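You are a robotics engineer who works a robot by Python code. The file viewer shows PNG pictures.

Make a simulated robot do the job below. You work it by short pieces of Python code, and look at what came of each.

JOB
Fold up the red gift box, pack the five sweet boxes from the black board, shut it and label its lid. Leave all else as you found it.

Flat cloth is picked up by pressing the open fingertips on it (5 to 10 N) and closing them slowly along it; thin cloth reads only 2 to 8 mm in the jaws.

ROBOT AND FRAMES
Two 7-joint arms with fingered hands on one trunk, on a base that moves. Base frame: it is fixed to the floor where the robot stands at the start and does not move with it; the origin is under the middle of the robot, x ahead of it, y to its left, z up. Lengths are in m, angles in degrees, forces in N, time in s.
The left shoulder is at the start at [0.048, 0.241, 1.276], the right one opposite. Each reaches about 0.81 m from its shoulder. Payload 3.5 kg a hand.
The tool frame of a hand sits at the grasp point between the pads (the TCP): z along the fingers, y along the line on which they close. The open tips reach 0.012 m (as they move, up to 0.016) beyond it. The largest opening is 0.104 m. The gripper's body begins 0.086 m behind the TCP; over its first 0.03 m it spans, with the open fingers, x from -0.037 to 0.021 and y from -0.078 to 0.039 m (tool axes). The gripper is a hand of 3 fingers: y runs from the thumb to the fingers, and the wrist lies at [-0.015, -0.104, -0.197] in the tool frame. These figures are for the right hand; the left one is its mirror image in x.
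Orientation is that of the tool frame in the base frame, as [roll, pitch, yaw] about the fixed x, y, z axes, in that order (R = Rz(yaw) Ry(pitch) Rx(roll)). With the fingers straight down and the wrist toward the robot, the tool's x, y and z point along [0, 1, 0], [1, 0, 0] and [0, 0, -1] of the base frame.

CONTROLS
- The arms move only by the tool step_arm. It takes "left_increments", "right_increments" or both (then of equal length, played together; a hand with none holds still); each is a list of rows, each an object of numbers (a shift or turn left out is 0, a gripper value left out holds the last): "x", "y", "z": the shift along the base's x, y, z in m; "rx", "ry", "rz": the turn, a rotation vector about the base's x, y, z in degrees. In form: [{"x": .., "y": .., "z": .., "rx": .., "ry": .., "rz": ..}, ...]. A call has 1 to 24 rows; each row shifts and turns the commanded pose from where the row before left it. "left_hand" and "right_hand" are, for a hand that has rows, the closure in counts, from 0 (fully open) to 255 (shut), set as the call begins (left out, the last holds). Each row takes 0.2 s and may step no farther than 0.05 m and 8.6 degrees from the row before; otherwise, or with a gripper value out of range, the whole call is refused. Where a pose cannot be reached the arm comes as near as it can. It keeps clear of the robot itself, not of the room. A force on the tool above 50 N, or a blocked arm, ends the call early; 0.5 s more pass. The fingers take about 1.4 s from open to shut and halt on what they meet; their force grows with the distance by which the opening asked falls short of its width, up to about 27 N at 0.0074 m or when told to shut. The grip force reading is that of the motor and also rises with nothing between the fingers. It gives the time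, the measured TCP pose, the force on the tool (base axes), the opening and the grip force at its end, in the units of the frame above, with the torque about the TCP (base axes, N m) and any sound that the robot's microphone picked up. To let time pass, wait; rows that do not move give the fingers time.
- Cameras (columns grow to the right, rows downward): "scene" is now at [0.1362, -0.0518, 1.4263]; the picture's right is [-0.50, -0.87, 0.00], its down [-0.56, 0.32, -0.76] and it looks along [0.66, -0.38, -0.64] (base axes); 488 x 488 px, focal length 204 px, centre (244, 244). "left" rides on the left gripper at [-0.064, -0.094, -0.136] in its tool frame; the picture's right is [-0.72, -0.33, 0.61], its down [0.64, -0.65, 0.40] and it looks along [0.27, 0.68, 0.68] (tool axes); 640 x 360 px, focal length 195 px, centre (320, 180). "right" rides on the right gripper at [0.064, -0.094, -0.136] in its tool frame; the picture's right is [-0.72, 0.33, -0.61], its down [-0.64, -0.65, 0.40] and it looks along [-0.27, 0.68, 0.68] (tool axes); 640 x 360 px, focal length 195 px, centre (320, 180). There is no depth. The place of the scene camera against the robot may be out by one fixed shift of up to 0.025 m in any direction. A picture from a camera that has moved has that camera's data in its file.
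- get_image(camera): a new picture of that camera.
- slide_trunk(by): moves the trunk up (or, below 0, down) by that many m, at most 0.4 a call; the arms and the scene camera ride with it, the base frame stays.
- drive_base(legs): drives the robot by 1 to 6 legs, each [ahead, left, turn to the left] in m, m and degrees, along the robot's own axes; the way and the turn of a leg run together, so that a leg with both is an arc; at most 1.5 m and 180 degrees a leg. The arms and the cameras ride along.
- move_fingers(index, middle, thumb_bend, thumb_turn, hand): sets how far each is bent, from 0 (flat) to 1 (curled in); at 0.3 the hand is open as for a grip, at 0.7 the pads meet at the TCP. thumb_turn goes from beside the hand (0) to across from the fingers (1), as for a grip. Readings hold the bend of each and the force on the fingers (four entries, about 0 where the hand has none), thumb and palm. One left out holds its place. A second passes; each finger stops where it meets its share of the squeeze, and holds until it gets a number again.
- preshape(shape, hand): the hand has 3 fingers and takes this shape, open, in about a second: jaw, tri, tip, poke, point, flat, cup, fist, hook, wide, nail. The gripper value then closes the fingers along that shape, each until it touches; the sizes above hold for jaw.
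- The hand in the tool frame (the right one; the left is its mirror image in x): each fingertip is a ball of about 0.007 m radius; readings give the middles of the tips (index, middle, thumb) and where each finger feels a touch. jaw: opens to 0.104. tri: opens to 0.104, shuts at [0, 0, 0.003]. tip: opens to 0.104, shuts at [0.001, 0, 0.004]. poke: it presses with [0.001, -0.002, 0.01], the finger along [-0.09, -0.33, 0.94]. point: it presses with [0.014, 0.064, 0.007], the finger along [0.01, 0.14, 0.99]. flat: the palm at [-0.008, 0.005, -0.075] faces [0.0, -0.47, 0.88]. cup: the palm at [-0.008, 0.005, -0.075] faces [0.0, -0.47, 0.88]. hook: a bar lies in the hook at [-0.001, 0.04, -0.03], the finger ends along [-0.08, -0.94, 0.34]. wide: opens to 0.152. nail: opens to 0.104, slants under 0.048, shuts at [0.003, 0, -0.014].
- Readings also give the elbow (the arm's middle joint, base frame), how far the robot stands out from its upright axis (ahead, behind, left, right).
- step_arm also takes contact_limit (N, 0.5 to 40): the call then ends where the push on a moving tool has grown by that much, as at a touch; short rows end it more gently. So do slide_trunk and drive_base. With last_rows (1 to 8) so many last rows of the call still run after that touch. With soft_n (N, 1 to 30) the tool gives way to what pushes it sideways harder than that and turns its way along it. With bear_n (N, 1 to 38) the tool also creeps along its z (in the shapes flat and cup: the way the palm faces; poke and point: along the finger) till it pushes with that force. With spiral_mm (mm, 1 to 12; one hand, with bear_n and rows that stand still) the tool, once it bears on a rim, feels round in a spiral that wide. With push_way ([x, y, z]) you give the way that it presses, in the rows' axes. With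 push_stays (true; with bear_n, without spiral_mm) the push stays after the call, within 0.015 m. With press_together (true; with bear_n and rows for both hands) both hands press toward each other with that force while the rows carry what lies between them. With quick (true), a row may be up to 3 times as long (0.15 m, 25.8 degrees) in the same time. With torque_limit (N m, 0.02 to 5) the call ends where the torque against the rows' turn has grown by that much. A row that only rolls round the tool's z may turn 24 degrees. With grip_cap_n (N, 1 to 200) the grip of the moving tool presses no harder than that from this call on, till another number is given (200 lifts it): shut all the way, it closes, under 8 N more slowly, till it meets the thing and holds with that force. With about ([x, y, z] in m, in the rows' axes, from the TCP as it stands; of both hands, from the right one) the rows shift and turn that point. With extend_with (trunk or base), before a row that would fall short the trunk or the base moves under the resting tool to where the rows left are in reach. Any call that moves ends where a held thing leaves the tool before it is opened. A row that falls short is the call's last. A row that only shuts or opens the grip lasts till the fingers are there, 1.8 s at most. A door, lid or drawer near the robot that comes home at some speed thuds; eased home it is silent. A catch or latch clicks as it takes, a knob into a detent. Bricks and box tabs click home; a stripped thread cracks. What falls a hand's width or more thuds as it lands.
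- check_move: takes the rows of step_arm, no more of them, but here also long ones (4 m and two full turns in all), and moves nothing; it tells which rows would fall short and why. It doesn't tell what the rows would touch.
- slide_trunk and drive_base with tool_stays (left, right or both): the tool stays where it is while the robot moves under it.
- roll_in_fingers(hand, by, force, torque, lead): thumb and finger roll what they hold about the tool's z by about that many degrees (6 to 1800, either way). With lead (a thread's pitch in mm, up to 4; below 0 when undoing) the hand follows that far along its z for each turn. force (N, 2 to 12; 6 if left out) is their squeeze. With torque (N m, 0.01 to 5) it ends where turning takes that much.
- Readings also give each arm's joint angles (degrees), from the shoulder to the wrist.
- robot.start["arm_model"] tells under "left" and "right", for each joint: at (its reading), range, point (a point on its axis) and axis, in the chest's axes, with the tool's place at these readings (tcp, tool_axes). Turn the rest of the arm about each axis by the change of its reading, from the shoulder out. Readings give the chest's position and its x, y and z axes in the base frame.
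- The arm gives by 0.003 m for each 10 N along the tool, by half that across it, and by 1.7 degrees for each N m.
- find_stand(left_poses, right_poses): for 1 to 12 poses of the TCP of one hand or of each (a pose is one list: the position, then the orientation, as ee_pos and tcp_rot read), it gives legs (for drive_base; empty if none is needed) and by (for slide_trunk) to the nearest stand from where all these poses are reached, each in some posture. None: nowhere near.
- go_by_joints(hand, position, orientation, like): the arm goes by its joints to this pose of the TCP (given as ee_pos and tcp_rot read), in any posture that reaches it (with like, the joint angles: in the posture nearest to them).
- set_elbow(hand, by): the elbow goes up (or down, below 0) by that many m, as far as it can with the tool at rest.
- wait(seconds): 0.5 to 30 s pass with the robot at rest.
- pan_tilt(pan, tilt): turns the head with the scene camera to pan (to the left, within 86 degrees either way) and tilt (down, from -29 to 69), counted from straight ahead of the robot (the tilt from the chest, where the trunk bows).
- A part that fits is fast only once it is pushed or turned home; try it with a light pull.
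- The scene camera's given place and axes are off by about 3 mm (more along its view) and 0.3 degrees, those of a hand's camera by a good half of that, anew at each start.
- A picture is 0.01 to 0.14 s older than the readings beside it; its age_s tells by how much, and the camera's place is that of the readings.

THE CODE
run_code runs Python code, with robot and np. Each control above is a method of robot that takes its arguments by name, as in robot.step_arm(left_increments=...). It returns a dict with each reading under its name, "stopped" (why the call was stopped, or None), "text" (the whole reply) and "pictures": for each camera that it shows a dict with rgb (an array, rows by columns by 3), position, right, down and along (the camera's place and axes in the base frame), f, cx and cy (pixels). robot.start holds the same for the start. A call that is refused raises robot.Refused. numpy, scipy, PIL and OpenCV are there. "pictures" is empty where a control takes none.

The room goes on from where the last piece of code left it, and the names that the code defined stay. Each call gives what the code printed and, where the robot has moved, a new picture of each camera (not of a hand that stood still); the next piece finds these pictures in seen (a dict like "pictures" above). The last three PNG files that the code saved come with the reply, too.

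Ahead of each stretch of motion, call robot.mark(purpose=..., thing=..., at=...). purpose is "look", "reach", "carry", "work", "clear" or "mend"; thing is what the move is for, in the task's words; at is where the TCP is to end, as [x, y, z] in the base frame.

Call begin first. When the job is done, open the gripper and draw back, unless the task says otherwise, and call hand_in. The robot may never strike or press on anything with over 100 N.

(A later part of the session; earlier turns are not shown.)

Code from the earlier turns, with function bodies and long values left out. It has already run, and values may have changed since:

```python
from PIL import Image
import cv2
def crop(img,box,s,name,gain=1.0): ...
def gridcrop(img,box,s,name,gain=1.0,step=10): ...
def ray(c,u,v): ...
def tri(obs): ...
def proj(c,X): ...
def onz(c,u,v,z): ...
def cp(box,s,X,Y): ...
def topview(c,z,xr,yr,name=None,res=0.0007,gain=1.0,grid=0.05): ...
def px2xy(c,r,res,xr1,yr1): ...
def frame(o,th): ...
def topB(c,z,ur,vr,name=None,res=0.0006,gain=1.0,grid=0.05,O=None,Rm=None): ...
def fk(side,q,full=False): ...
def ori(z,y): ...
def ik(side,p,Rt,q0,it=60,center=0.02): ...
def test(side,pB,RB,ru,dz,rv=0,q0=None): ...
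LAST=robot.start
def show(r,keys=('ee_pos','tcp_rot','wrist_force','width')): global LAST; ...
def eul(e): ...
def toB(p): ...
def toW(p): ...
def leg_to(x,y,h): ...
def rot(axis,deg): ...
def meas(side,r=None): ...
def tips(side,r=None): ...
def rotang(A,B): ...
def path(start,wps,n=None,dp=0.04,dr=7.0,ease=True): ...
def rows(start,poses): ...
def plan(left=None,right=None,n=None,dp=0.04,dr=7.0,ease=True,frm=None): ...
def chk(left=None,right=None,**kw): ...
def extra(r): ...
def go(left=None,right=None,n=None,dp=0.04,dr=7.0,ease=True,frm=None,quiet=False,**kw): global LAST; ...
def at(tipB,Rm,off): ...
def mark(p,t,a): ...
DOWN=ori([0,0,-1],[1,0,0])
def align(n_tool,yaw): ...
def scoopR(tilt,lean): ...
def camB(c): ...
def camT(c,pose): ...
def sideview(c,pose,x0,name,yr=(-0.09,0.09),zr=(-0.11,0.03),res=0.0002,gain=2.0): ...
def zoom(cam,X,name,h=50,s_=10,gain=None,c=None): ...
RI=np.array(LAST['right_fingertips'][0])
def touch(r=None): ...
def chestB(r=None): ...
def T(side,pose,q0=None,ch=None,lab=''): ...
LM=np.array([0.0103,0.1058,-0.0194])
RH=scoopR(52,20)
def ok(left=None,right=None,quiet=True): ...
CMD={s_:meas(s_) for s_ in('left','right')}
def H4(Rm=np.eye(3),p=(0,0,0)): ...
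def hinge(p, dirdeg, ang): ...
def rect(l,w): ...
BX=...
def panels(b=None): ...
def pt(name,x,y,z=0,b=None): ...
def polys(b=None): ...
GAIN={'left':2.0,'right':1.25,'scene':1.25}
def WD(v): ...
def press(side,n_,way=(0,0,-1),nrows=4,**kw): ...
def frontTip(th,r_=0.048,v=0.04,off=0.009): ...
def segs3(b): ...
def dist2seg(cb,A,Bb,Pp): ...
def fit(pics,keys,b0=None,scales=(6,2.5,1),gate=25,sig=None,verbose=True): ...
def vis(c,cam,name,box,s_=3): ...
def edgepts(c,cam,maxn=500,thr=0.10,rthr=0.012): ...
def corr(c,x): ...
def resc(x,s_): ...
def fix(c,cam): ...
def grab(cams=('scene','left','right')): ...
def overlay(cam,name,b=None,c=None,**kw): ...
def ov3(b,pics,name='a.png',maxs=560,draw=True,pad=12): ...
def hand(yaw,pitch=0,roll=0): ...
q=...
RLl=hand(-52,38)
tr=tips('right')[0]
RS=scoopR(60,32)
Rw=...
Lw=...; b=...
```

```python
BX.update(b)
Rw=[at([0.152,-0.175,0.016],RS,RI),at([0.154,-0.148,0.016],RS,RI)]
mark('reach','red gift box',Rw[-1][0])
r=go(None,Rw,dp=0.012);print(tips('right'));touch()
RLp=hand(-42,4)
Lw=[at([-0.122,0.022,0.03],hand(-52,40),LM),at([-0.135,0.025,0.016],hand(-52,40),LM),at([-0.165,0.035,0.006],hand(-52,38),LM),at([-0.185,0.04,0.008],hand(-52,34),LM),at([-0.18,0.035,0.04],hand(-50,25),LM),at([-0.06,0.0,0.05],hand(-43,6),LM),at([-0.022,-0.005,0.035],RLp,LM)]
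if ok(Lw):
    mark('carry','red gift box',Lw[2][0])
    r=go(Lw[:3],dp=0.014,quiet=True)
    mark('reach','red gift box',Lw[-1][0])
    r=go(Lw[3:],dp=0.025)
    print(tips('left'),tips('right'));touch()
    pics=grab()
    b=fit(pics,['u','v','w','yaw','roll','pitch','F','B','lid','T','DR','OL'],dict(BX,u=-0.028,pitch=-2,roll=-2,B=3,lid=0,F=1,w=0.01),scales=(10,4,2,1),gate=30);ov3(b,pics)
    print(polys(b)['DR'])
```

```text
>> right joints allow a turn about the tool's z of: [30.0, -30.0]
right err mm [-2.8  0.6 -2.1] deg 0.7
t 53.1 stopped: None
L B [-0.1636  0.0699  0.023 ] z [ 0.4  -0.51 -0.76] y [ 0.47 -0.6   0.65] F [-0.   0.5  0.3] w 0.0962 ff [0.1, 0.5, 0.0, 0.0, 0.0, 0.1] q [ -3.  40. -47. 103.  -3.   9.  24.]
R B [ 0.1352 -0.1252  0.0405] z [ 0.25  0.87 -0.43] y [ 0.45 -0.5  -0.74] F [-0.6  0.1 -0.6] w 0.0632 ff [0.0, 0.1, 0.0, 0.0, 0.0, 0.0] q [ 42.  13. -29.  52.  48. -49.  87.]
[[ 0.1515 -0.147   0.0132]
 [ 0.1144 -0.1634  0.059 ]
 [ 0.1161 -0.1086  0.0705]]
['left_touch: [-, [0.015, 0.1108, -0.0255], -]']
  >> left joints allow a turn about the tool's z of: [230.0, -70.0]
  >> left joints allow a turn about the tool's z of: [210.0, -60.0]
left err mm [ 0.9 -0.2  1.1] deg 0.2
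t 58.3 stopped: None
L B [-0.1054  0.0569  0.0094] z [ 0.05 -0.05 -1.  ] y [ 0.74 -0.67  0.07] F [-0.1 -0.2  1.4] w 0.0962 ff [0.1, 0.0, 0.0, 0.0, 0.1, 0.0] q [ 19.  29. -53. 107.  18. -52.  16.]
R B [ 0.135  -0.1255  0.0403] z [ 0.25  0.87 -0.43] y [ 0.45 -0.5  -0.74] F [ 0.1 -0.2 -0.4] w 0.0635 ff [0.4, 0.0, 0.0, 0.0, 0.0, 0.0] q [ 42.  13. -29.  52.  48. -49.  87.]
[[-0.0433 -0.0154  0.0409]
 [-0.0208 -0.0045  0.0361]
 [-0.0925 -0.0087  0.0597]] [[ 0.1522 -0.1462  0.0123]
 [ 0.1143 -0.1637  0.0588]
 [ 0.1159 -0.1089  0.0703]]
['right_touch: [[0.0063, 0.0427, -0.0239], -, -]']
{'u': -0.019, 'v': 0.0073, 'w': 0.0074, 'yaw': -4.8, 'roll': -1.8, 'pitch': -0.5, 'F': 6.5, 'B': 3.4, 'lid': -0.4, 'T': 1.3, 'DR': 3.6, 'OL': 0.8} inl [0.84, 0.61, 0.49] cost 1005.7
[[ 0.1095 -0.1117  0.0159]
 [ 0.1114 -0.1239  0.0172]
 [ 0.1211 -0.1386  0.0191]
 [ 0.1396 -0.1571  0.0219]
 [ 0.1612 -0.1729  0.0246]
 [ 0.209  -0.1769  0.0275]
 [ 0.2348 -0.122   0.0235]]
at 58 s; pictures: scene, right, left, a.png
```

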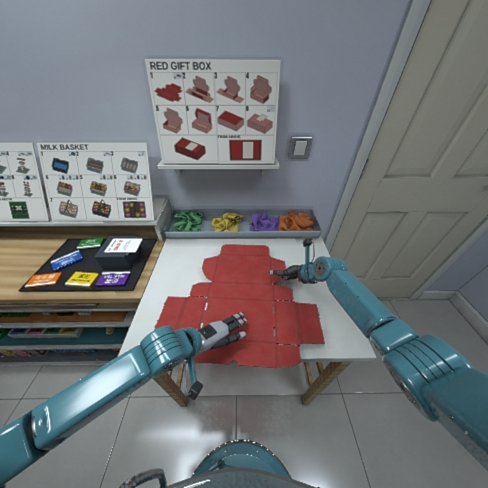

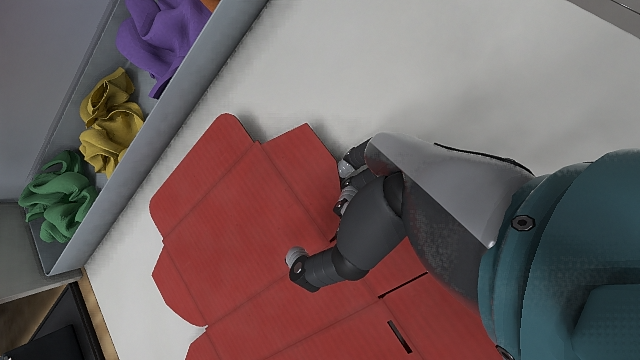

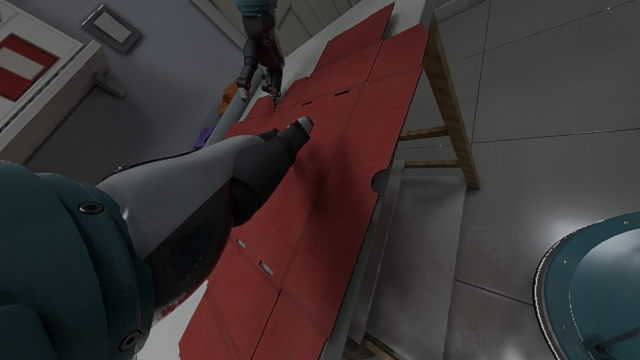

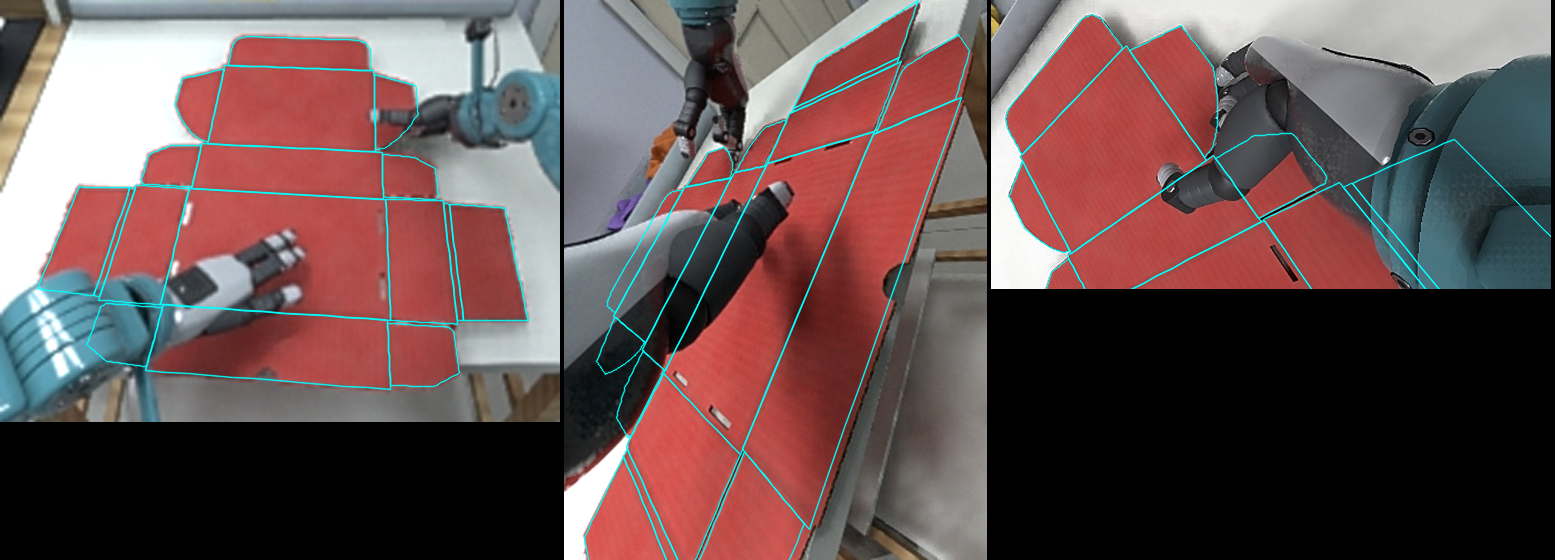

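```python
BX.update(b);BX.update(w=0.0037,roll=0,pitch=0,OL=0,T=0)
Lw=[at([-0.013,-0.004,0.014],RLp,LM)]
mark('work','red gift box',Lw[-1][0])
r=go(Lw,dp=0.01,quiet=True)
r=press('left',12,nrows=7);print(tips('left'));touch()
def lidTip(B,lid=7,DR=7,x=0.034,s_=0.052): return pt('DR',x,s_,-0.0095,dict(BX,B=B,lid=lid,DR=DR))
def lidR(B): return scoopR(np.interp(B,[0,40,70],[60,82,88]),np.interp(B,[0,30,60,90,130],[32,50,75,95,120]))
print(lidTip(2,2,3),tips('right')[0])
Rw=[at(lidTip(B),lidR(B),RI) for B in(8,20,35,50,65)]
mark('work','red gift box',at(lidTip(112),lidR(112),RI)[0])
if ok(None,Rw):
    r=go(None,Rw,dp=0.014,dr=5)
    print(tips('left'),tips('right'));touch()
    pics=grab()
    b=fit(pics,['u','v','yaw','F','B','lid','T','DR','BR'],dict(BX,B=65,lid=7,DR=7),scales=(8,4,2,1),gate=25);ov3(b,pics)
```

```text
>> left joints allow a turn about the tool's z of: [200.0, -60.0]
  >> left joints allow a turn about the tool's z of: [190.0, -50.0]
t 61.7 stopped: None
L B [-0.0949  0.0563 -0.0259] z [ 0.08 -0.07 -0.99] y [ 0.74 -0.66  0.11] F [0.  2.1 9.2] w 0.0 ff [2.6, 6.6, 0.0, 0.0, 0.0, 0.0] q [ 18.  27. -54.  98.  17. -42.  14.]
R B [ 0.1349 -0.1255  0.0403] z [ 0.26  0.87 -0.42] y [ 0.45 -0.5  -0.74] F [ 1.4 -1.1 -0.9] w 0.0635 ff [1.4, 0.0, 0.0, 0.1, 0.1, 0.0] q [ 42.  13. -29.  52.  48. -49.  87.]
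[[-0.0324 -0.014   0.009 ]
 [-0.0085 -0.0062  0.0086]
 [-0.0833 -0.0081  0.0262]]
['left_touch: [[-0.0108, 0.0951, -0.02], [0.0112, 0.1094, -0.0192], -]', 'right_touch: [[0.0008, 0.0331, -0.0041], -, -]']
[ 0.156  -0.1504  0.0019] [ 0.1509 -0.1452  0.0127]
  >> right joints allow a turn about the tool's z of: [100.0, -30.0]
right err mm [-2.1  0.9 -3.4] deg 0.3
t 64.6 stopped: None
L B [-0.0934  0.0547 -0.0252] z [ 0.09 -0.08 -0.99] y [ 0.74 -0.67  0.12] F [ 1.3  0.4 12.6] w 0.0962 ff [0.7, 11.7, 0.0, 0.1, 0.0, 0.0] q [ 18.  27. -54.  98.  17. -41.  14.]
R B [ 0.0481 -0.1385  0.1156] z [ 0.05  1.   -0.01] y [ 0.98 -0.05 -0.21] F [ 2.3 -0.3 -1.2] w 0.0634 ff [2.1, 0.0, 0.0, 0.0, 0.0, 0.0] q [ 21.  13.  -3.  62. 102. -54.   1.]
[[-0.0341 -0.0161  0.0108]
 [-0.0097 -0.0064  0.0084]
 [-0.0827 -0.0093  0.0276]] [[ 0.0859 -0.1418  0.1093]
 [ 0.0401 -0.1845  0.1088]
 [ 0.0096 -0.1397  0.1231]]
['left_touch: [[-0.0121, 0.094, -0.0175], [0.0115, 0.1071, -0.0172], -]', 'right_touch: [[0.0005, 0.0324, -0.0008], -, -]']
{'u': -0.0186, 'v': 0.0053, 'yaw': -5.1, 'F': 5.5, 'B': 66.0, 'lid': 2.1, 'T': 1.8, 'DR': 11.5, 'BR': -1.0} inl [0.83, 0.44, 0.45] cost 1146.3
at 65 s; pictures: scene, right, left, a.png
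```

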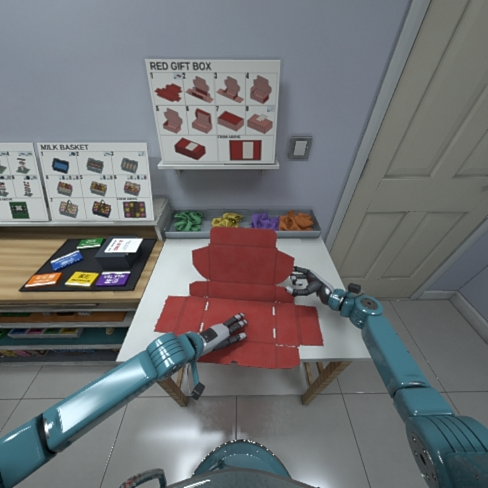

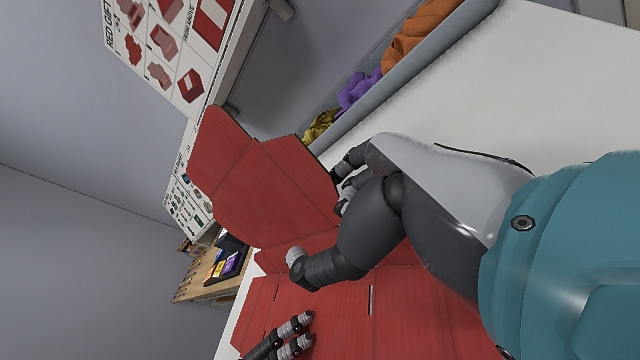

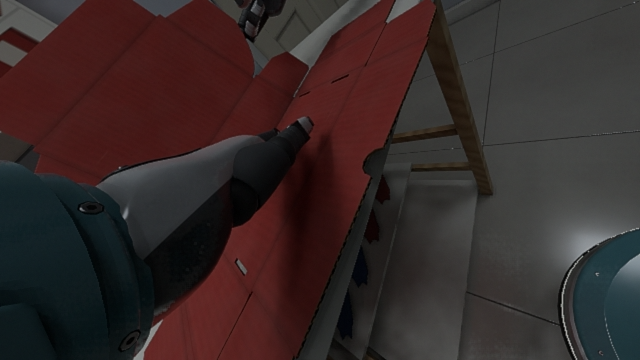

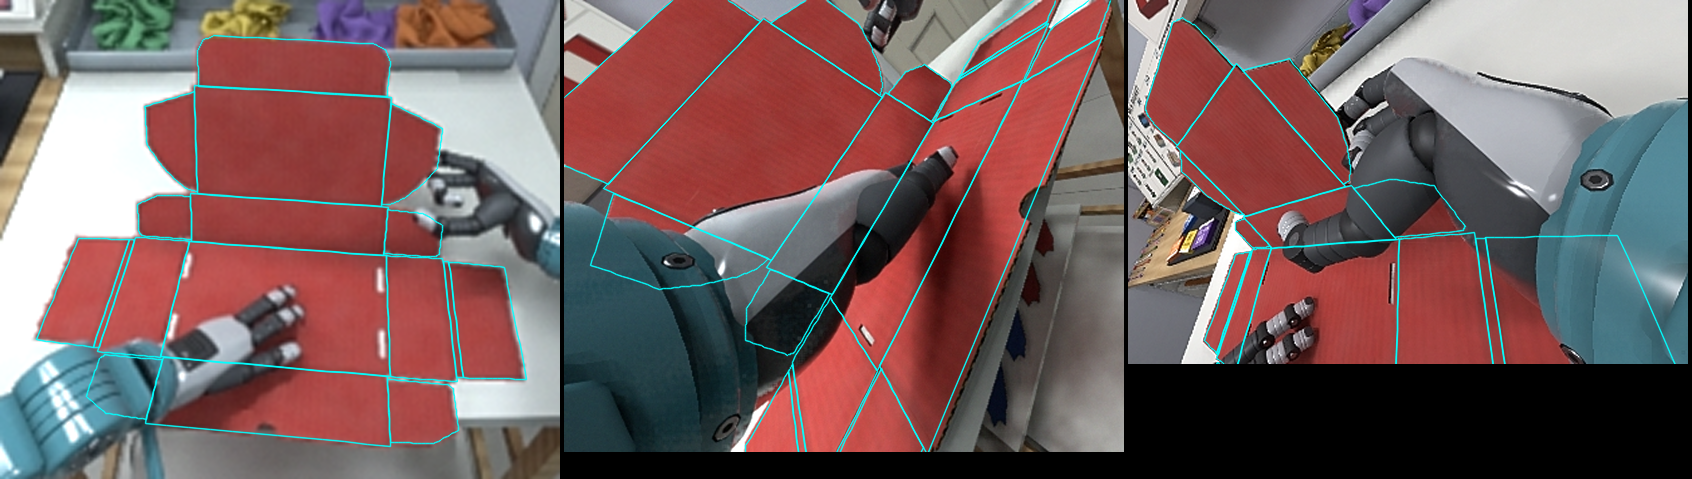

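```python
BX.update(b);BX.update(T=0,BR=0)
Rw=[at(lidTip(B,3,10,x,s_),lidR(B),RI) for B,x,s_ in((78,0.028,0.047),(90,0.024,0.044),(103,0.024,0.044),(116,0.024,0.044))]
if ok(None,Rw):
    r=go(None,Rw,dp=0.012,dr=5)
    print(tips('left'),tips('right'));touch()
    pics=grab()
    b=fit(pics,['u','v','yaw','F','B','lid','T','DR','BR'],dict(BX,B=114,lid=3,DR=10),scales=(8,4,2,1),gate=25);ov3(b,pics)
```

```text
>> right joints allow a turn about the tool's z of: [160.0, -20.0]
  >> the right wrist leant on something, up to 11 N
right err mm [-2.8  0.3 -1.1] deg 0.3
t 67.3 stopped: None
L B [-0.0933  0.0533 -0.0234] z [ 0.09 -0.08 -0.99] y [ 0.74 -0.67  0.12] F [ 0.8 -1.1 12.7] w 0.0 ff [0.1, 12.3, 0.0, 0.0, 0.1, 0.0] q [ 18.  27. -54.  98.  17. -41.  14.]
R B [-0.0446 -0.1243  0.0892] z [0.03 1.   0.01] y [ 0.93 -0.03  0.36] F [ 2.3 -1.1  0.1] w 0.0634 ff [1.7, 0.1, 0.0, 0.0, 0.0, 0.0] q [ 12.   4.  10.  55. 117. -74. -49.]
[[-0.0331 -0.0173  0.0123]
 [-0.0098 -0.0076  0.0098]
 [-0.0825 -0.0107  0.0294]] [[-0.0091 -0.1285  0.1028]
 [-0.0469 -0.1705  0.0795]
 [-0.0809 -0.1262  0.0745]]
['left_touch: [-, [0.0114, 0.106, -0.0154], -]', 'right_touch: [[-0.0005, 0.0331, -0.0017], -, -]']
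{'u': -0.0161, 'v': 0.0064, 'yaw': -5.6, 'F': 0.8, 'B': 117.7, 'lid': 3.2, 'T': -0.5, 'DR': 7.6, 'BR': -6.3} inl [0.48, 0.38, 0.29] cost 1478.7
at 67 s; pictures: scene, right, left, a.png
```

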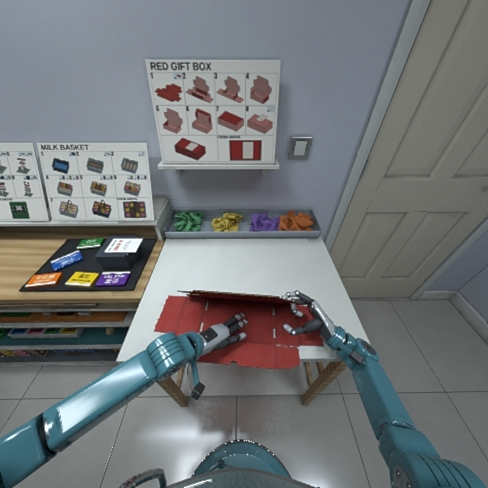

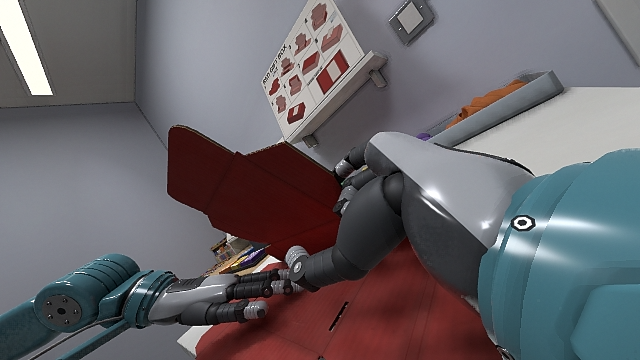

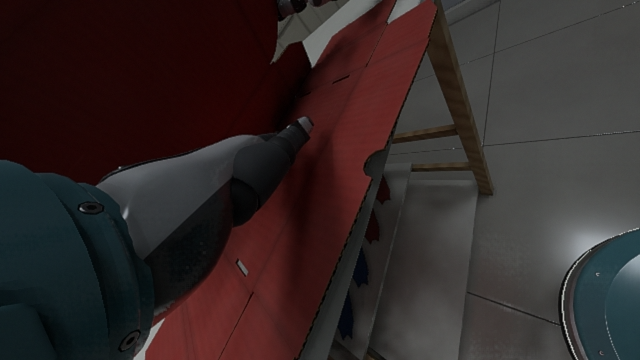

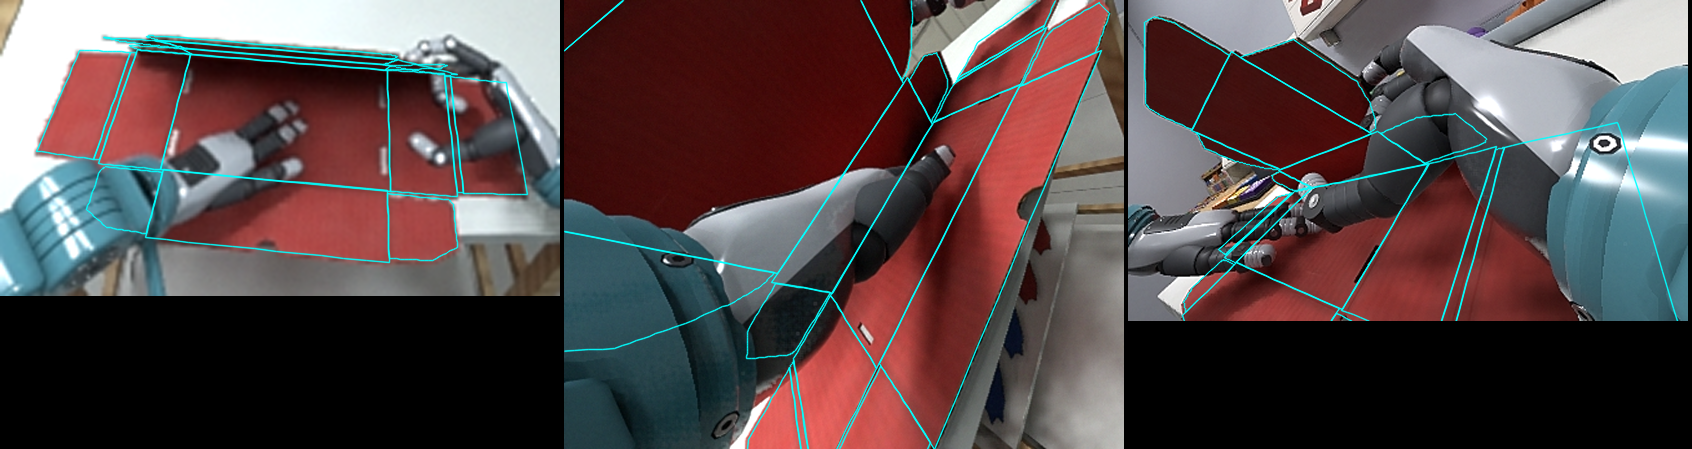

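```python
BX.update(u=-0.0186,v=0.0053,yaw=-5.2)
Rw=[at(lidTip(105,2,6,0.024,0.044),scoopR(82,88),RI),at(lidTip(84,0,2,0.026,0.044),scoopR(78,75),RI)]
mark('clear','red gift box',Rw[-1][0])
r=go(None,Rw,dp=0.012,dr=6)
print(tips('right'));touch()
pics=grab()
b=fit(pics,['u','v','yaw','F','B','lid','T','DR','BR'],dict(BX,B=92,lid=0,DR=4),scales=(8,4,2,1),gate=30);ov3(b,pics)
```

```text
>> right joints allow a turn about the tool's z of: [0.0, -60.0]
  >> the right wrist leant on something, up to 14 N
right err mm [-4.5 -0.2 -2.9] deg 0.4
t 69.6 stopped: None
L B [-0.0935  0.0532 -0.0234] z [ 0.09 -0.08 -0.99] y [ 0.74 -0.67  0.12] F [ 0.5 -0.4 12.5] w 0.0 ff [0.0, 12.7, 0.0, 0.0, 0.1, 0.0] q [ 18.  27. -54.  98.  17. -41.  14.]
R B [ 0.019  -0.1253  0.1187] z [ 0.19  0.98 -0.05] y [ 0.95 -0.2  -0.26] F [0.4 0.7 0.1] w 0.0634 ff [0.6, 0.1, 0.1, 0.0, 0.0, 0.1] q [ 10.  21. -15.  84. 100. -31.  17.]
[[ 0.0544 -0.1359  0.109 ]
 [ 0.0039 -0.1698  0.1142]
 [-0.0187 -0.1205  0.1283]]
['left_touch: [-, [0.011, 0.106, -0.0151], -]', 'right_touch: [[-0.0002, 0.0318, -0.0026], -, -]']
{'u': -0.0168, 'v': 0.0058, 'yaw': -5.5, 'F': 2.0, 'B': 86.3, 'lid': -1.8, 'T': 3.0, 'DR': 4.4, 'BR': -0.1} inl [0.8, 0.44, 0.42] cost 1128.7
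at 70 s; pictures: scene, right, a.png
```

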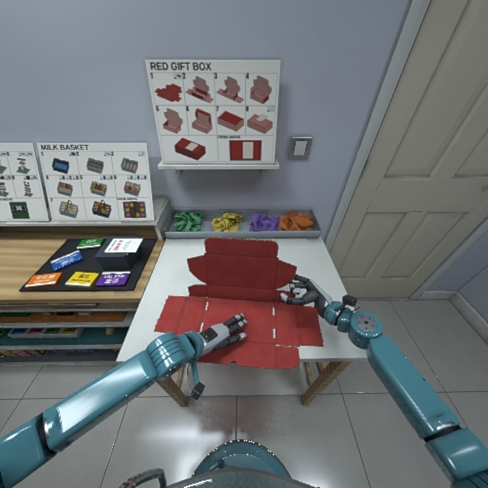

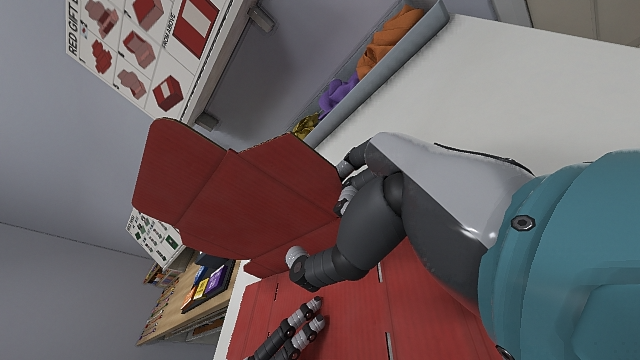

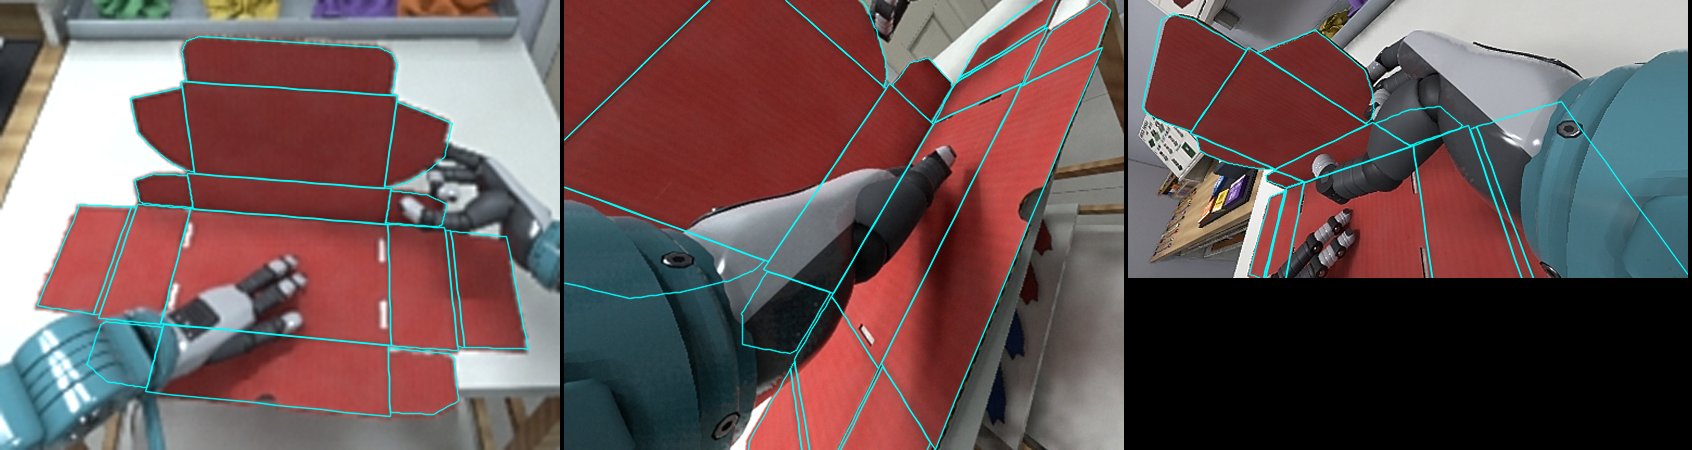

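```python
def chain(base,tip,Ls,sign,ratio=0.75):
    base=np.array(base,float);tip=np.array(tip,float);d=tip-base;D=np.linalg.norm(d);e1=d/D
    n=np.array([0,sign,0.0])+np.array([0,0,0.6]);n-=e1*(n@e1)
    side=np.cross([1,0,0],e1)*(-sign);side/=np.linalg.norm(side)
    def pts(a):
        an=np.array([0,a,a*(1+ratio)]);return np.cumsum(np.stack([Ls*np.cos(an),Ls*np.sin(an)],1),0)
    lo,hi=0,2.0
    for _ in range(25):
        a=(lo+hi)/2
        if np.linalg.norm(pts(a)[-1])>D: lo=a
        else: hi=a
    Pq=pts(a);ph=np.arctan2(Pq[-1,1],Pq[-1,0]);Pq=Pq@np.array([[np.cos(ph),-np.sin(ph)],[np.sin(ph),np.cos(ph)]]);Pq*=D/np.linalg.norm(Pq[-1])
    return [base]+[base+x*e1-y*side for x,y in Pq]
def spheres(side,ft=None):
    ft=np.array(LAST[side+'_fingertips'] if ft is None else ft,float).copy();m=1 if side=='right' else -1;ft[:,0]*=m
    out=[]
    for nm,bs,tp,Ls,sg,rs in(('index',(0.011,0.038,-0.078),ft[0],[0.04,0.025,0.021],1,[0.012,0.0095,0.009,0.0072]),('middle',(-0.011,0.04,-0.078),ft[1],[0.042,0.026,0.021],1,[0.012,0.0095,0.009,0.0072]),('thumb',(0.004,-0.036,-0.092),ft[2],[0.041,0.035,0.022],-1,[0.02,0.013,0.0105,0.0078])):
        J=chain(bs,tp,np.array(Ls),sg,0.75 if sg>0 else 1.5)
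        for i in range(3):
            for t in(0,0.33,0.67): out.append((nm+str(i),J[i]+(J[i+1]-J[i])*t,rs[i]+(rs[i+1]-rs[i])*t))
        out.append((nm+'tip',J[3],rs[3]))
    for nm,p,r_ in(('palm',(0.006,0.024,-0.085),0.017),('palm',(-0.011,0.024,-0.085),0.017),('palm',(-0.003,0,-0.095),0.025),('palm',(-0.006,-0.03,-0.112),0.028),('flange',(-0.012,-0.06,-0.14),0.038),('flange',(-0.015,-0.083,-0.168),0.045),('wrist',(-0.015,-0.104,-0.197),0.065),('cam',(0.066,-0.1,-0.142),0.024)):
        out.append((nm,np.array(p),r_))
    Pp=np.array([o[1] for o in out]);Pp[:,0]*=m
    return [o[0] for o in out],Pp,np.array([o[2] for o in out])
def pdist(M,pl,X):
    Lc=(X-M[:3,3])@M[:3,:3];pl=np.array(pl);a=pl;d=np.roll(pl,-1,0)-a
    w=Lc[:,None,:2]-a[None];t=np.clip((w*d).sum(2)/(d*d).sum(1),0,1);e=np.sqrt(((w-t[...,None]*d)**2).sum(2).min(1))
    cr=d[None,:,0]*w[...,1]-d[None,:,1]*w[...,0];ins=(cr>=0).all(1)|(cr<=0).all(1)
    return np.hypot(np.where(ins,0,e),Lc[:,2]+0.001)-0.001
TE=-0.140
def clear(side,pose,b=None,ft=None,thr=0.008,other=None,lab=''):
    nm,Pp,rs=spheres(side,ft);X=pose[0]+Pp@pose[1].T;res=[]
    for k,(M,pl) in panels(b).items():
        d=pdist(M,pl,X)-rs
        for part in set(nm):
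            i=[j for j,n_ in enumerate(nm) if n_==part];dd=d[i].min()
            if dd<thr: res.append((round(dd*1000),k,part))
    dt=np.sqrt(np.maximum(TE-X[:,0],0)**2+np.maximum(X[:,2]-0.002,np.maximum(-0.02-X[:,2],0))**2+np.maximum(np.maximum(X[:,1]-0.35,-0.38-X[:,1]),0)**2)-rs
    if dt.min()<thr: res.append((round(dt.min()*1000),'table',nm[dt.argmin()]))
    if other is not None:
        os_='left' if side=='right' else 'right';n2,P2,r2=spheres(os_,other[1] if len(other)>1 and other[1] is not None else None);X2=other[0][0]+P2@other[0][1].T
        D=np.linalg.norm(X[:,None]-X2[None],axis=2)-rs[:,None]-r2[None];i,j=np.unravel_index(D.argmin(),D.shape)
        if D.min()<0.02: res.append((round(D.min()*1000),'other:'+n2[j],nm[i]))
    print(lab,sorted(res)[:7])
BX.update(u=-0.0175,v=0.0056,yaw=-5.4,F=3,B=86,lid=0,T=0,DR=4,BR=0)
nm,Pp,rs=spheres('right');print([(n_,p.round(3)) for n_,p in zip(nm,Pp)][0:30:3])
clear('right',meas('right'),lab='now')
RO=ori([0.1,0.94,-0.33],[1,0,-0.1])
def box(u,v,w): return pt('base',u,v,0)+[0,0,w]
RLq=hand(-45,12)
Lp=at(box(-0.042,-0.01,0.007),RLq,LM)
for B in(100,120,132,142):
    bb=dict(BX,B=B,lid=3,DR=8);ps=at(lidTip(B,3,8,0.024,0.044),RO,RI)
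    clear('right',ps,bb,other=(Lp,),lab=f'R{B}');clear('left',Lp,bb,lab=f'L{B}');T('right',ps)
```

```text
[('index0', array([ 0.011,  0.038, -0.078])), ('index1', array([ 0.006,  0.057, -0.043])), ('index2', array([ 0.002,  0.052, -0.019])), ('indextip', array([-0.   ,  0.038, -0.003])), ('middle0', array([-0.01 ,  0.037, -0.05 ])), ('middle1', array([-0.009,  0.019, -0.033])), ('middle2', array([-0.008,  0.001, -0.041])), ('thumb0', array([ 0.003, -0.042, -0.08 ])), ('thumb1', array([ 0.001, -0.053, -0.043])), ('thumb2', array([-0.   , -0.049, -0.015]))]
now [(0, 'DR', 'indextip'), (3, 'DR', 'middle1'), (4, 'DR', 'index2')]
R100 [(-4, 'DR', 'middle1'), (0, 'DR', 'indextip'), (4, 'DR', 'middle2'), (5, 'DR', 'index2')]
L100 [(-1, 'base', 'middletip'), (1, 'table', 'middletip'), (2, 'base', 'indextip'), (3, 'base', 'middle2'), (4, 'F', 'indextip')]
 [  7.  28. -18.  93.  87. -31.  16.] e 0.0 0.0 margin 51 elbow [-0.41 -0.37  0.21] wrist [-0.14 -0.3   0.18]
R120 [(-8, 'DR', 'middle1'), (-1, 'DR', 'middle2'), (0, 'DR', 'indextip'), (5, 'DR', 'index2')]
L120 [(-1, 'base', 'middletip'), (1, 'table', 'middletip'), (2, 'base', 'indextip'), (3, 'base', 'middle2'), (4, 'F', 'indextip')]
 [ -0.  28. -17.  98.  88. -29.  13.] e 0.0 0.0 margin 46 elbow [-0.44 -0.37  0.21] wrist [-0.17 -0.29  0.17]
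R132 [(-9, 'DR', 'middle1'), (-5, 'DR', 'middle2'), (0, 'DR', 'indextip'), (5, 'DR', 'index2'), (7, 'DR', 'middletip')]
L132 [(-1, 'base', 'middletip'), (1, 'table', 'middletip'), (2, 'base', 'indextip'), (3, 'base', 'middle2'), (4, 'F', 'indextip')]
 [ -4.  27. -15.  99.  89. -29.   9.] e 0.0 0.0 margin 45 elbow [-0.46 -0.37  0.21] wrist [-0.19 -0.29  0.16]
R142 [(-9, 'DR', 'middle2'), (-6, 'DR', 'middle1'), (0, 'DR', 'indextip'), (3, 'DR', 'middletip'), (5, 'DR', 'index2')]
L142 [(-1, 'base', 'middletip'), (1, 'table', 'middletip'), (2, 'base', 'indextip'), (3, 'base', 'middle2'), (4, 'F', 'indextip')]
 [ -7.  25. -14.  98.  91. -30.   3.] e 0.0 0.0 margin 46 elbow [-0.47 -0.36  0.2 ] wrist [-0.2  -0.29  0.15]
at 70 s; pictures: none, as the robot has not moved
```

```python
for zz,yy,x,s_ in(((0.05,0.97,-0.25),(1,0,0.1),0.032,0.05),((0.0,0.96,-0.28),(1,0,0.15),0.034,0.052),((-0.05,0.95,-0.3),(1,0,0.25),0.032,0.052),((0.1,0.94,-0.33),(1,0,0.2),0.034,0.056)):
    RO=ori(zz,yy)
    for B in(100,120,142):
        bb=dict(BX,B=B,lid=3,DR=10);ps=at(lidTip(B,3,10,x,s_),RO,RI)
        clear('right',ps,bb,other=(Lp,),lab=f'{zz} R{B} wrist {(ps[0]+RO@[0,-0.104,-0.197]).round(2)}')
```

```text
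(0.05, 0.97, -0.25) R100 wrist [-0.13 -0.32  0.15] [(0, 'DR', 'indextip'), (3, 'DR', 'middle1'), (5, 'DR', 'index2'), (7, 'DR', 'middle2')]
(0.05, 0.97, -0.25) R120 wrist [-0.17 -0.32  0.14] [(-1, 'DR', 'middle1'), (0, 'DR', 'indextip'), (3, 'DR', 'middle2'), (6, 'DR', 'index2')]
(0.05, 0.97, -0.25) R142 wrist [-0.2  -0.32  0.11] [(-2, 'DR', 'middle1'), (-1, 'DR', 'middle2'), (0, 'DR', 'indextip'), (5, 'DR', 'index2')]
(0.0, 0.96, -0.28) R100 wrist [-0.12 -0.33  0.15] [(0, 'DR', 'indextip'), (4, 'DR', 'middle1'), (6, 'DR', 'index2'), (7, 'DR', 'middle2')]
(0.0, 0.96, -0.28) R120 wrist [-0.16 -0.33  0.14] [(0, 'DR', 'indextip'), (2, 'DR', 'middle1'), (4, 'DR', 'middle2'), (6, 'DR', 'index2')]
(0.0, 0.96, -0.28) R142 wrist [-0.19 -0.33  0.11] [(0, 'DR', 'indextip'), (2, 'DR', 'middle1'), (2, 'DR', 'middle2'), (5, 'DR', 'index2')]
(-0.05, 0.95, -0.3) R100 wrist [-0.11 -0.34  0.15] [(0, 'DR', 'indextip'), (3, 'DR', 'middle1'), (6, 'DR', 'index2'), (6, 'DR', 'middle2')]
(-0.05, 0.95, -0.3) R120 wrist [-0.15 -0.34  0.14] [(0, 'DR', 'indextip'), (1, 'DR', 'middle1'), (3, 'DR', 'middle2'), (6, 'DR', 'index2')]
(-0.05, 0.95, -0.3) R142 wrist [-0.18 -0.33  0.11] [(0, 'DR', 'indextip'), (1, 'DR', 'middle1'), (1, 'DR', 'middle2'), (6, 'DR', 'index2')]
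(0.1, 0.94, -0.33) R100 wrist [-0.14 -0.32  0.16] [(0, 'DR', 'indextip'), (1, 'DR', 'middle1'), (5, 'DR', 'index2'), (6, 'DR', 'middle2')]
(0.1, 0.94, -0.33) R120 wrist [-0.18 -0.31  0.14] [(0, 'DR', 'indextip'), (1, 'DR', 'middle1'), (4, 'DR', 'middle2'), (6, 'DR', 'index2')]
(0.1, 0.94, -0.33) R142 wrist [-0.21 -0.31  0.11] [(0, 'DR', 'indextip'), (0, 'DR', 'middle1'), (1, 'DR', 'middle2'), (6, 'DR', 'index2')]
at 70 s; pictures: none, as the robot has not moved
```

```python
RO=ori((0.0,0.96,-0.28),(1,0,0.12))
CMD['left']=meas('left');tl=tips('left')[1]
Lw=[at(tl+[0,0,0.012],RLp,LM),at(box(-0.04,-0.01,0.016),RLq,LM),at(box(-0.04,-0.01,0.008),RLq,LM)]
mark('work','red gift box',Lw[-1][0])
r=go(Lw,dp=0.014,quiet=True)
r=press('left',11,nrows=5);touch()
Rw=[at(lidTip(B,3,10,0.034,0.052),Rm,RI) for B,Rm in((92,ori((0.1,0.97,-0.17),(1,0,-0.08))),(105,RO),(118,RO),(130,RO),(141,RO))]
mark('work','red gift box',Rw[-1][0])
if ok(None,Rw):
    r=go(None,Rw,dp=0.014,dr=6)
    print(tips('left'),tips('right'));touch()
    pics=grab()
    b=fit(pics,['u','v','yaw','B','lid','T','DR'],dict(BX,B=140,lid=3,DR=10),scales=(8,4,2,1),gate=25);ov3(b,pics)
```

```text
>> left joints allow a turn about the tool's z of: [40.0, -50.0]
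  >> left joints allow a turn about the tool's z of: [40.0, -50.0]
t 72.5 stopped: None
L B [-0.1354  0.0675 -0.0318] z [ 0.14 -0.14 -0.98] y [ 0.7  -0.68  0.2 ] F [0.3 2.1 9. ] w 0.096 ff [0.0, 8.1, 0.1, 0.0, 0.0, 0.0] q [  9.  32. -52. 103.  13. -33.  14.]
R B [ 0.0204 -0.1245  0.1182] z [ 0.2   0.98 -0.05] y [ 0.94 -0.2  -0.26] F [-0.2 -0.7 -1.4] w 0.0634 ff [0.1, 0.5, 0.0, 0.0, 0.0, 0.0] q [ 10.  21. -15.  84. 100. -30.  17.]
['left_touch: [-, [0.0111, 0.1065, -0.0161], -]', 'right_touch: [-, [-0.007, 0.0315, -0.0226], -]']
  >> right joints allow a turn about the tool's z of: [20.0, -70.0]
right err mm [-2.2 -0.3 -0.8] deg 0.4
t 75.6 stopped: None
L B [-0.1364  0.0661 -0.0306] z [ 0.14 -0.14 -0.98] y [ 0.7  -0.68  0.2 ] F [ 0.3  0.3 10.4] w 0.096 ff [0.1, 10.7, 0.0, 0.1, 0.0, 0.0] q [  9.  32. -52. 103.  13. -33.  14.]
R B [-0.0921 -0.1327  0.0727] z [-0.    0.96 -0.28] y [0.99 0.03 0.1 ] F [ 1.4 -1.9  1.3] w 0.0634 ff [2.4, 0.0, 0.1, 0.0, 0.0, 0.0] q [ -4.  20.  -6.  87. 109. -47. -24.]
[[-0.0799 -0.0043  0.0128]
 [-0.0573  0.0048  0.0104]
 [-0.1311  0.005   0.0263]] [[-0.0542 -0.1343  0.0769]
 [-0.0948 -0.1804  0.0775]
 [-0.1309 -0.1373  0.069 ]]
['left_touch: [-, [0.011, 0.1046, -0.0151], -]', 'right_touch: [[0.0018, 0.0368, 0.0035], -, -]']
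{'u': -0.0374, 'v': 0.0151, 'yaw': -4.2, 'B': 87.6, 'lid': 64.6, 'T': -4.7, 'DR': 51.9} inl [0.38, 0.13, 0.19] cost 1945.3
at 76 s; pictures: scene, right, left, a.png
```

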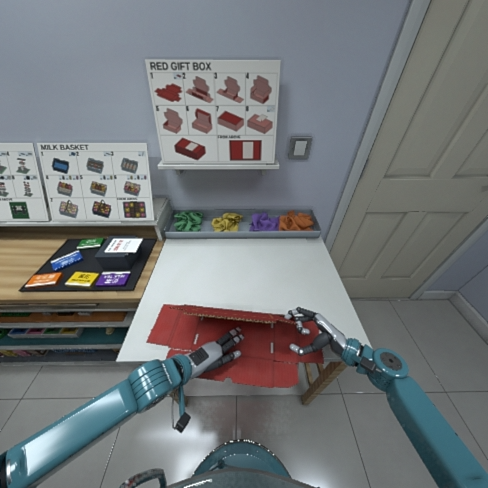

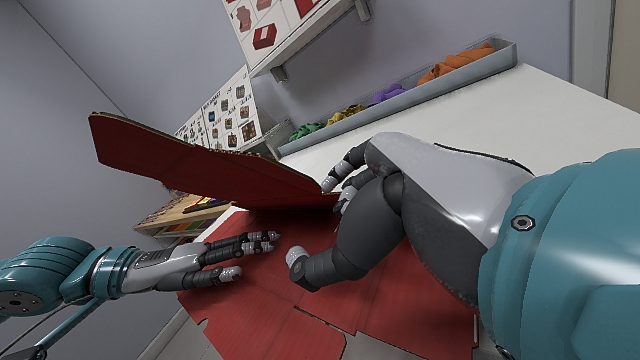

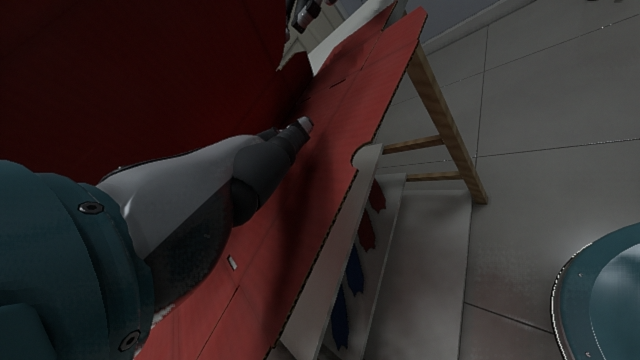

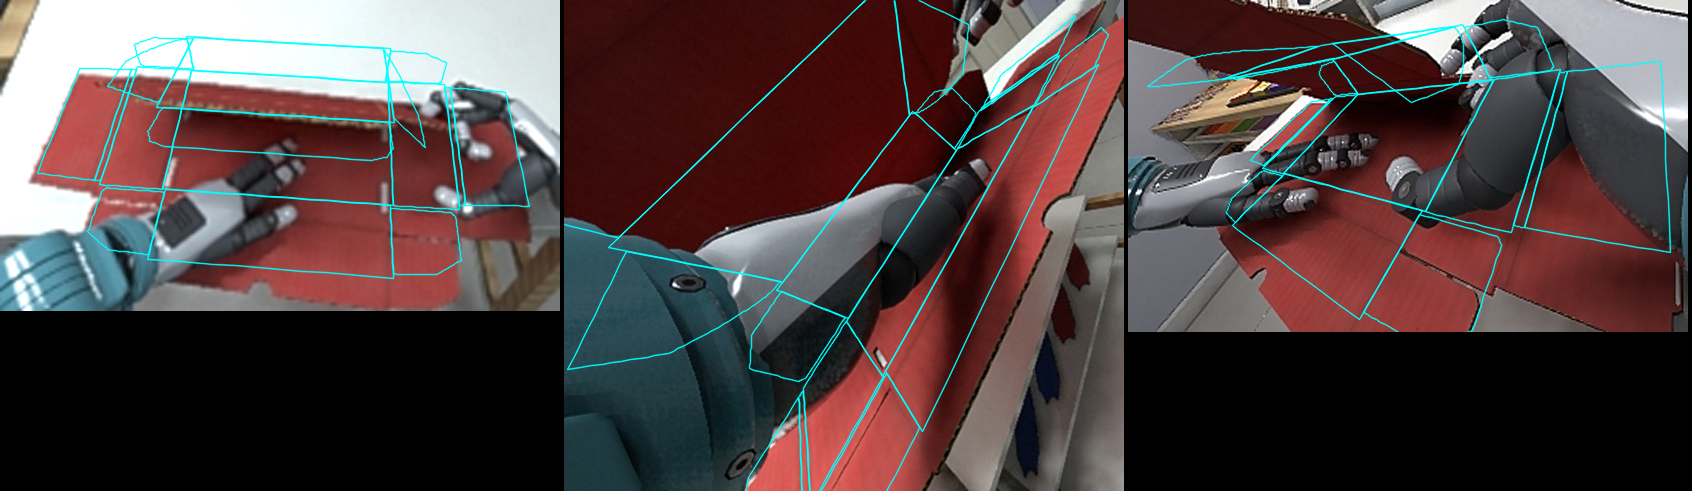

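```python
def mfit(pics,keys,inits,**kw):
    best=None
    for ini in inits:
        b=fit(pics,keys,dict(BX,**ini),verbose=False,**kw);sc_=score(pics,b)
        print({k:round(b[k],4 if k in'uvw' else 1) for k in keys},sc_)
        if best is None or sum(sc_)>best[0]:best=(sum(sc_),b)
    return best[1]
_EC={}
def score(pics,b):
    out=[]
    for cam,c in pics.items():
        if id(c) not in _EC:_EC[id(c)]=(c,edgepts(c,cam,maxn=100000))
        Pp=_EC[id(c)][1]
        out.append(int((dist2seg(camB(c),*segs3(b),Pp)<1.2).sum()) if len(Pp) else 0)
    return out
b=mfit(pics,['u','v','yaw','B','lid','T','DR','F'],[dict(u=-0.06,v=0.02,yaw=-5,B=122,lid=3,DR=12),dict(u=-0.05,v=0.025,yaw=-6,B=128,lid=3,DR=15)],scales=(5,2,1),gate=14);ov3(b,pics)
```

```text
{'u': -0.0576, 'v': 0.0149, 'yaw': -7.0, 'B': 123.6, 'lid': -0.2, 'T': 0.9, 'DR': 8.8, 'F': 0.4} [1268, 3119, 2606]
{'u': -0.0573, 'v': 0.0152, 'yaw': -6.9, 'B': 123.0, 'lid': 2.2, 'T': 37.1, 'DR': 24.3, 'F': 0.4} [1211, 3029, 1756]
at 76 s; pictures: a.png
```

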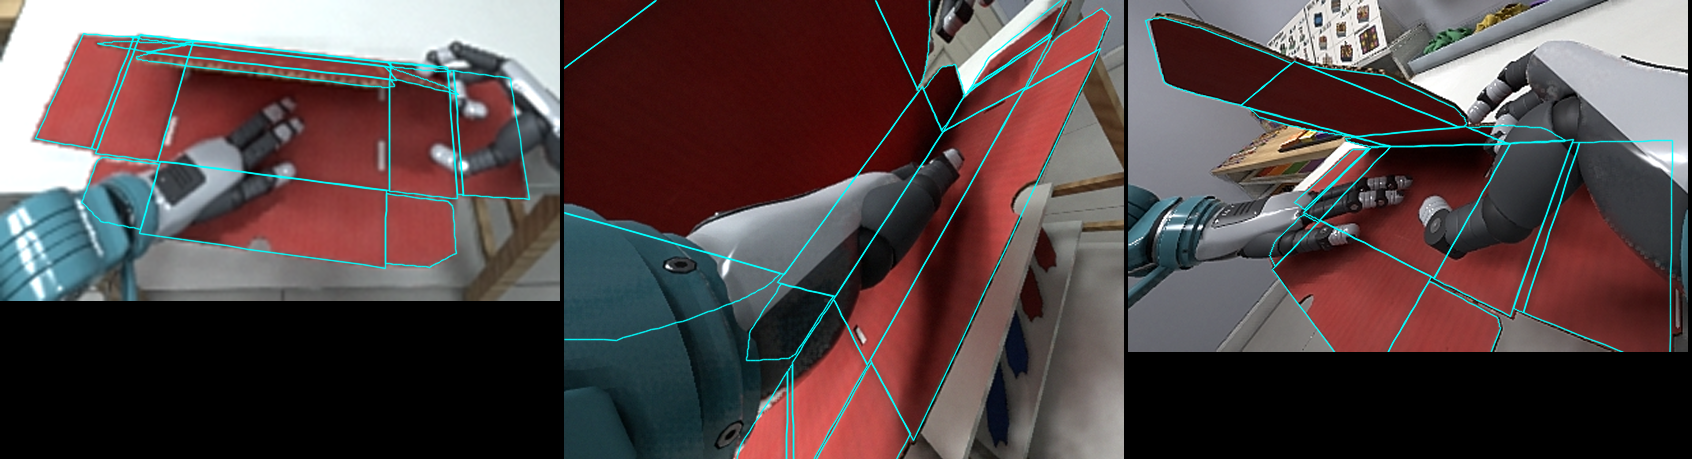

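```python
BX.update(b);BX.update(T=0,lid=1)
M=panels()['DR'][0];print('tip in flap frame',(tips('right')[0]-M[:3,3])@M[:3,:3])
for B in(124,133,142):
    bb=dict(BX,B=B,lid=2,DR=10);ps=at(lidTip(B,2,10,0.034,0.052),RO,RI)
    clear('right',ps,bb,other=(meas('left'),),lab=f'R{B} {lidTip(B,2,10,0.034,0.052)}');clear('left',meas('left'),bb,lab='L',thr=0.02);T('right',ps)
```

```text
tip in flap frame [ 0.0391  0.022  -0.007 ]
R124 [-0.0699 -0.1278  0.1021] [(0, 'DR', 'indextip'), (2, 'DR', 'middle1'), (4, 'DR', 'middle2'), (6, 'DR', 'index2')]
L [(0, 'base', 'middletip'), (1, 'table', 'middletip'), (2, 'base', 'indextip'), (4, 'base', 'middle2'), (8, 'base', 'index2'), (15, 'F', 'thumbtip'), (15, 'base', 'thumbtip')]
 [ -9.  18.  -2.  96. 102. -49. -18.] e 0.0 0.0 margin 41 elbow [-0.48 -0.33  0.19] wrist [-0.21 -0.32  0.14]
R133 [-0.0844 -0.126   0.0908] [(0, 'DR', 'indextip'), (2, 'DR', 'middle1'), (3, 'DR', 'middle2'), (5, 'DR', 'index2')]
L [(0, 'base', 'middletip'), (1, 'table', 'middletip'), (2, 'base', 'indextip'), (4, 'base', 'middle2'), (8, 'base', 'index2'), (15, 'F', 'thumbtip'), (15, 'base', 'thumbtip')]
 [-11.  16.  -1.  95. 103. -50. -21.] e 0.0 0.0 margin 39 elbow [-0.49 -0.32  0.19] wrist [-0.23 -0.32  0.13]
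R142 [-0.0969 -0.1244  0.0774] [(0, 'DR', 'indextip'), (2, 'DR', 'middle1'), (2, 'DR', 'middle2'), (5, 'DR', 'index2')]
L [(0, 'base', 'middletip'), (1, 'table', 'middletip'), (2, 'base', 'indextip'), (4, 'T', 'wrist'), (4, 'base', 'middle2'), (8, 'base', 'index2'), (10, 'T', 'flange')]
 [-13.  15.  -0.  94. 104. -51. -25.] e 0.0 0.0 margin 38 elbow [-0.5  -0.32  0.19] wrist [-0.24 -0.31  0.12]
at 76 s; pictures: none, as the robot has not moved
```

```python
Rw=[at(lidTip(B,2,9,x,s_),RO,RI) for B,x,s_ in((119,0.034,0.032),(118,0.033,0.052),(126,0.033,0.052),(134,0.033,0.052),(141,0.033,0.052))]
mark('work','red gift box',Rw[-1][0])
if ok(None,Rw):
    r=go(None,Rw,dp=0.008,dr=6)
    print(tips('left'),tips('right'));touch()
    pics=grab()
    b=fit(pics,['u','v','yaw','B','lid','DR'],dict(BX,B=140,lid=2,DR=10),scales=(5,2,1),gate=14);ov3(b,pics)
```

```text
>> right joints allow a turn about the tool's z of: [20.0, -130.0]
right err mm [-0.5  0.4 -0.9] deg 0.3
t 78.5 stopped: None
L B [-0.1367  0.0664 -0.0319] z [ 0.14 -0.14 -0.98] y [ 0.7  -0.69  0.2 ] F [-0.9  1.9 10.9] w 0.096 ff [0.0, 11.1, 0.0, 0.0, 0.0, 0.0] q [ 10.  32. -53. 103.  13. -33.  14.]
R B [-0.1334 -0.1208  0.074 ] z [-0.    0.96 -0.28] y [0.99 0.04 0.11] F [ 2.7 -1.1  1.6] w 0.0633 ff [3.0, 0.1, 0.0, 0.1, 0.0, 0.0] q [-12.  20.  -6.  95. 109. -45. -26.]
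[[-0.0805 -0.0043  0.0113]
 [-0.0579  0.0047  0.009 ]
 [-0.1317  0.0051  0.0249]] [[-0.0933 -0.1218  0.0783]
 [-0.1361 -0.1684  0.0789]
 [-0.1722 -0.1254  0.0702]]
['left_touch: [-, [0.0107, 0.1049, -0.0159], -]', 'right_touch: [[-0.0051, 0.0402, 0.0031], -, -]']
{'u': -0.0594, 'v': 0.0134, 'yaw': -7.9, 'B': 136.5, 'lid': 8.6, 'DR': 9.4} inl [0.61, 0.21, 0.53] cost 1211.9
at 78 s; pictures: scene, right, a.png
```

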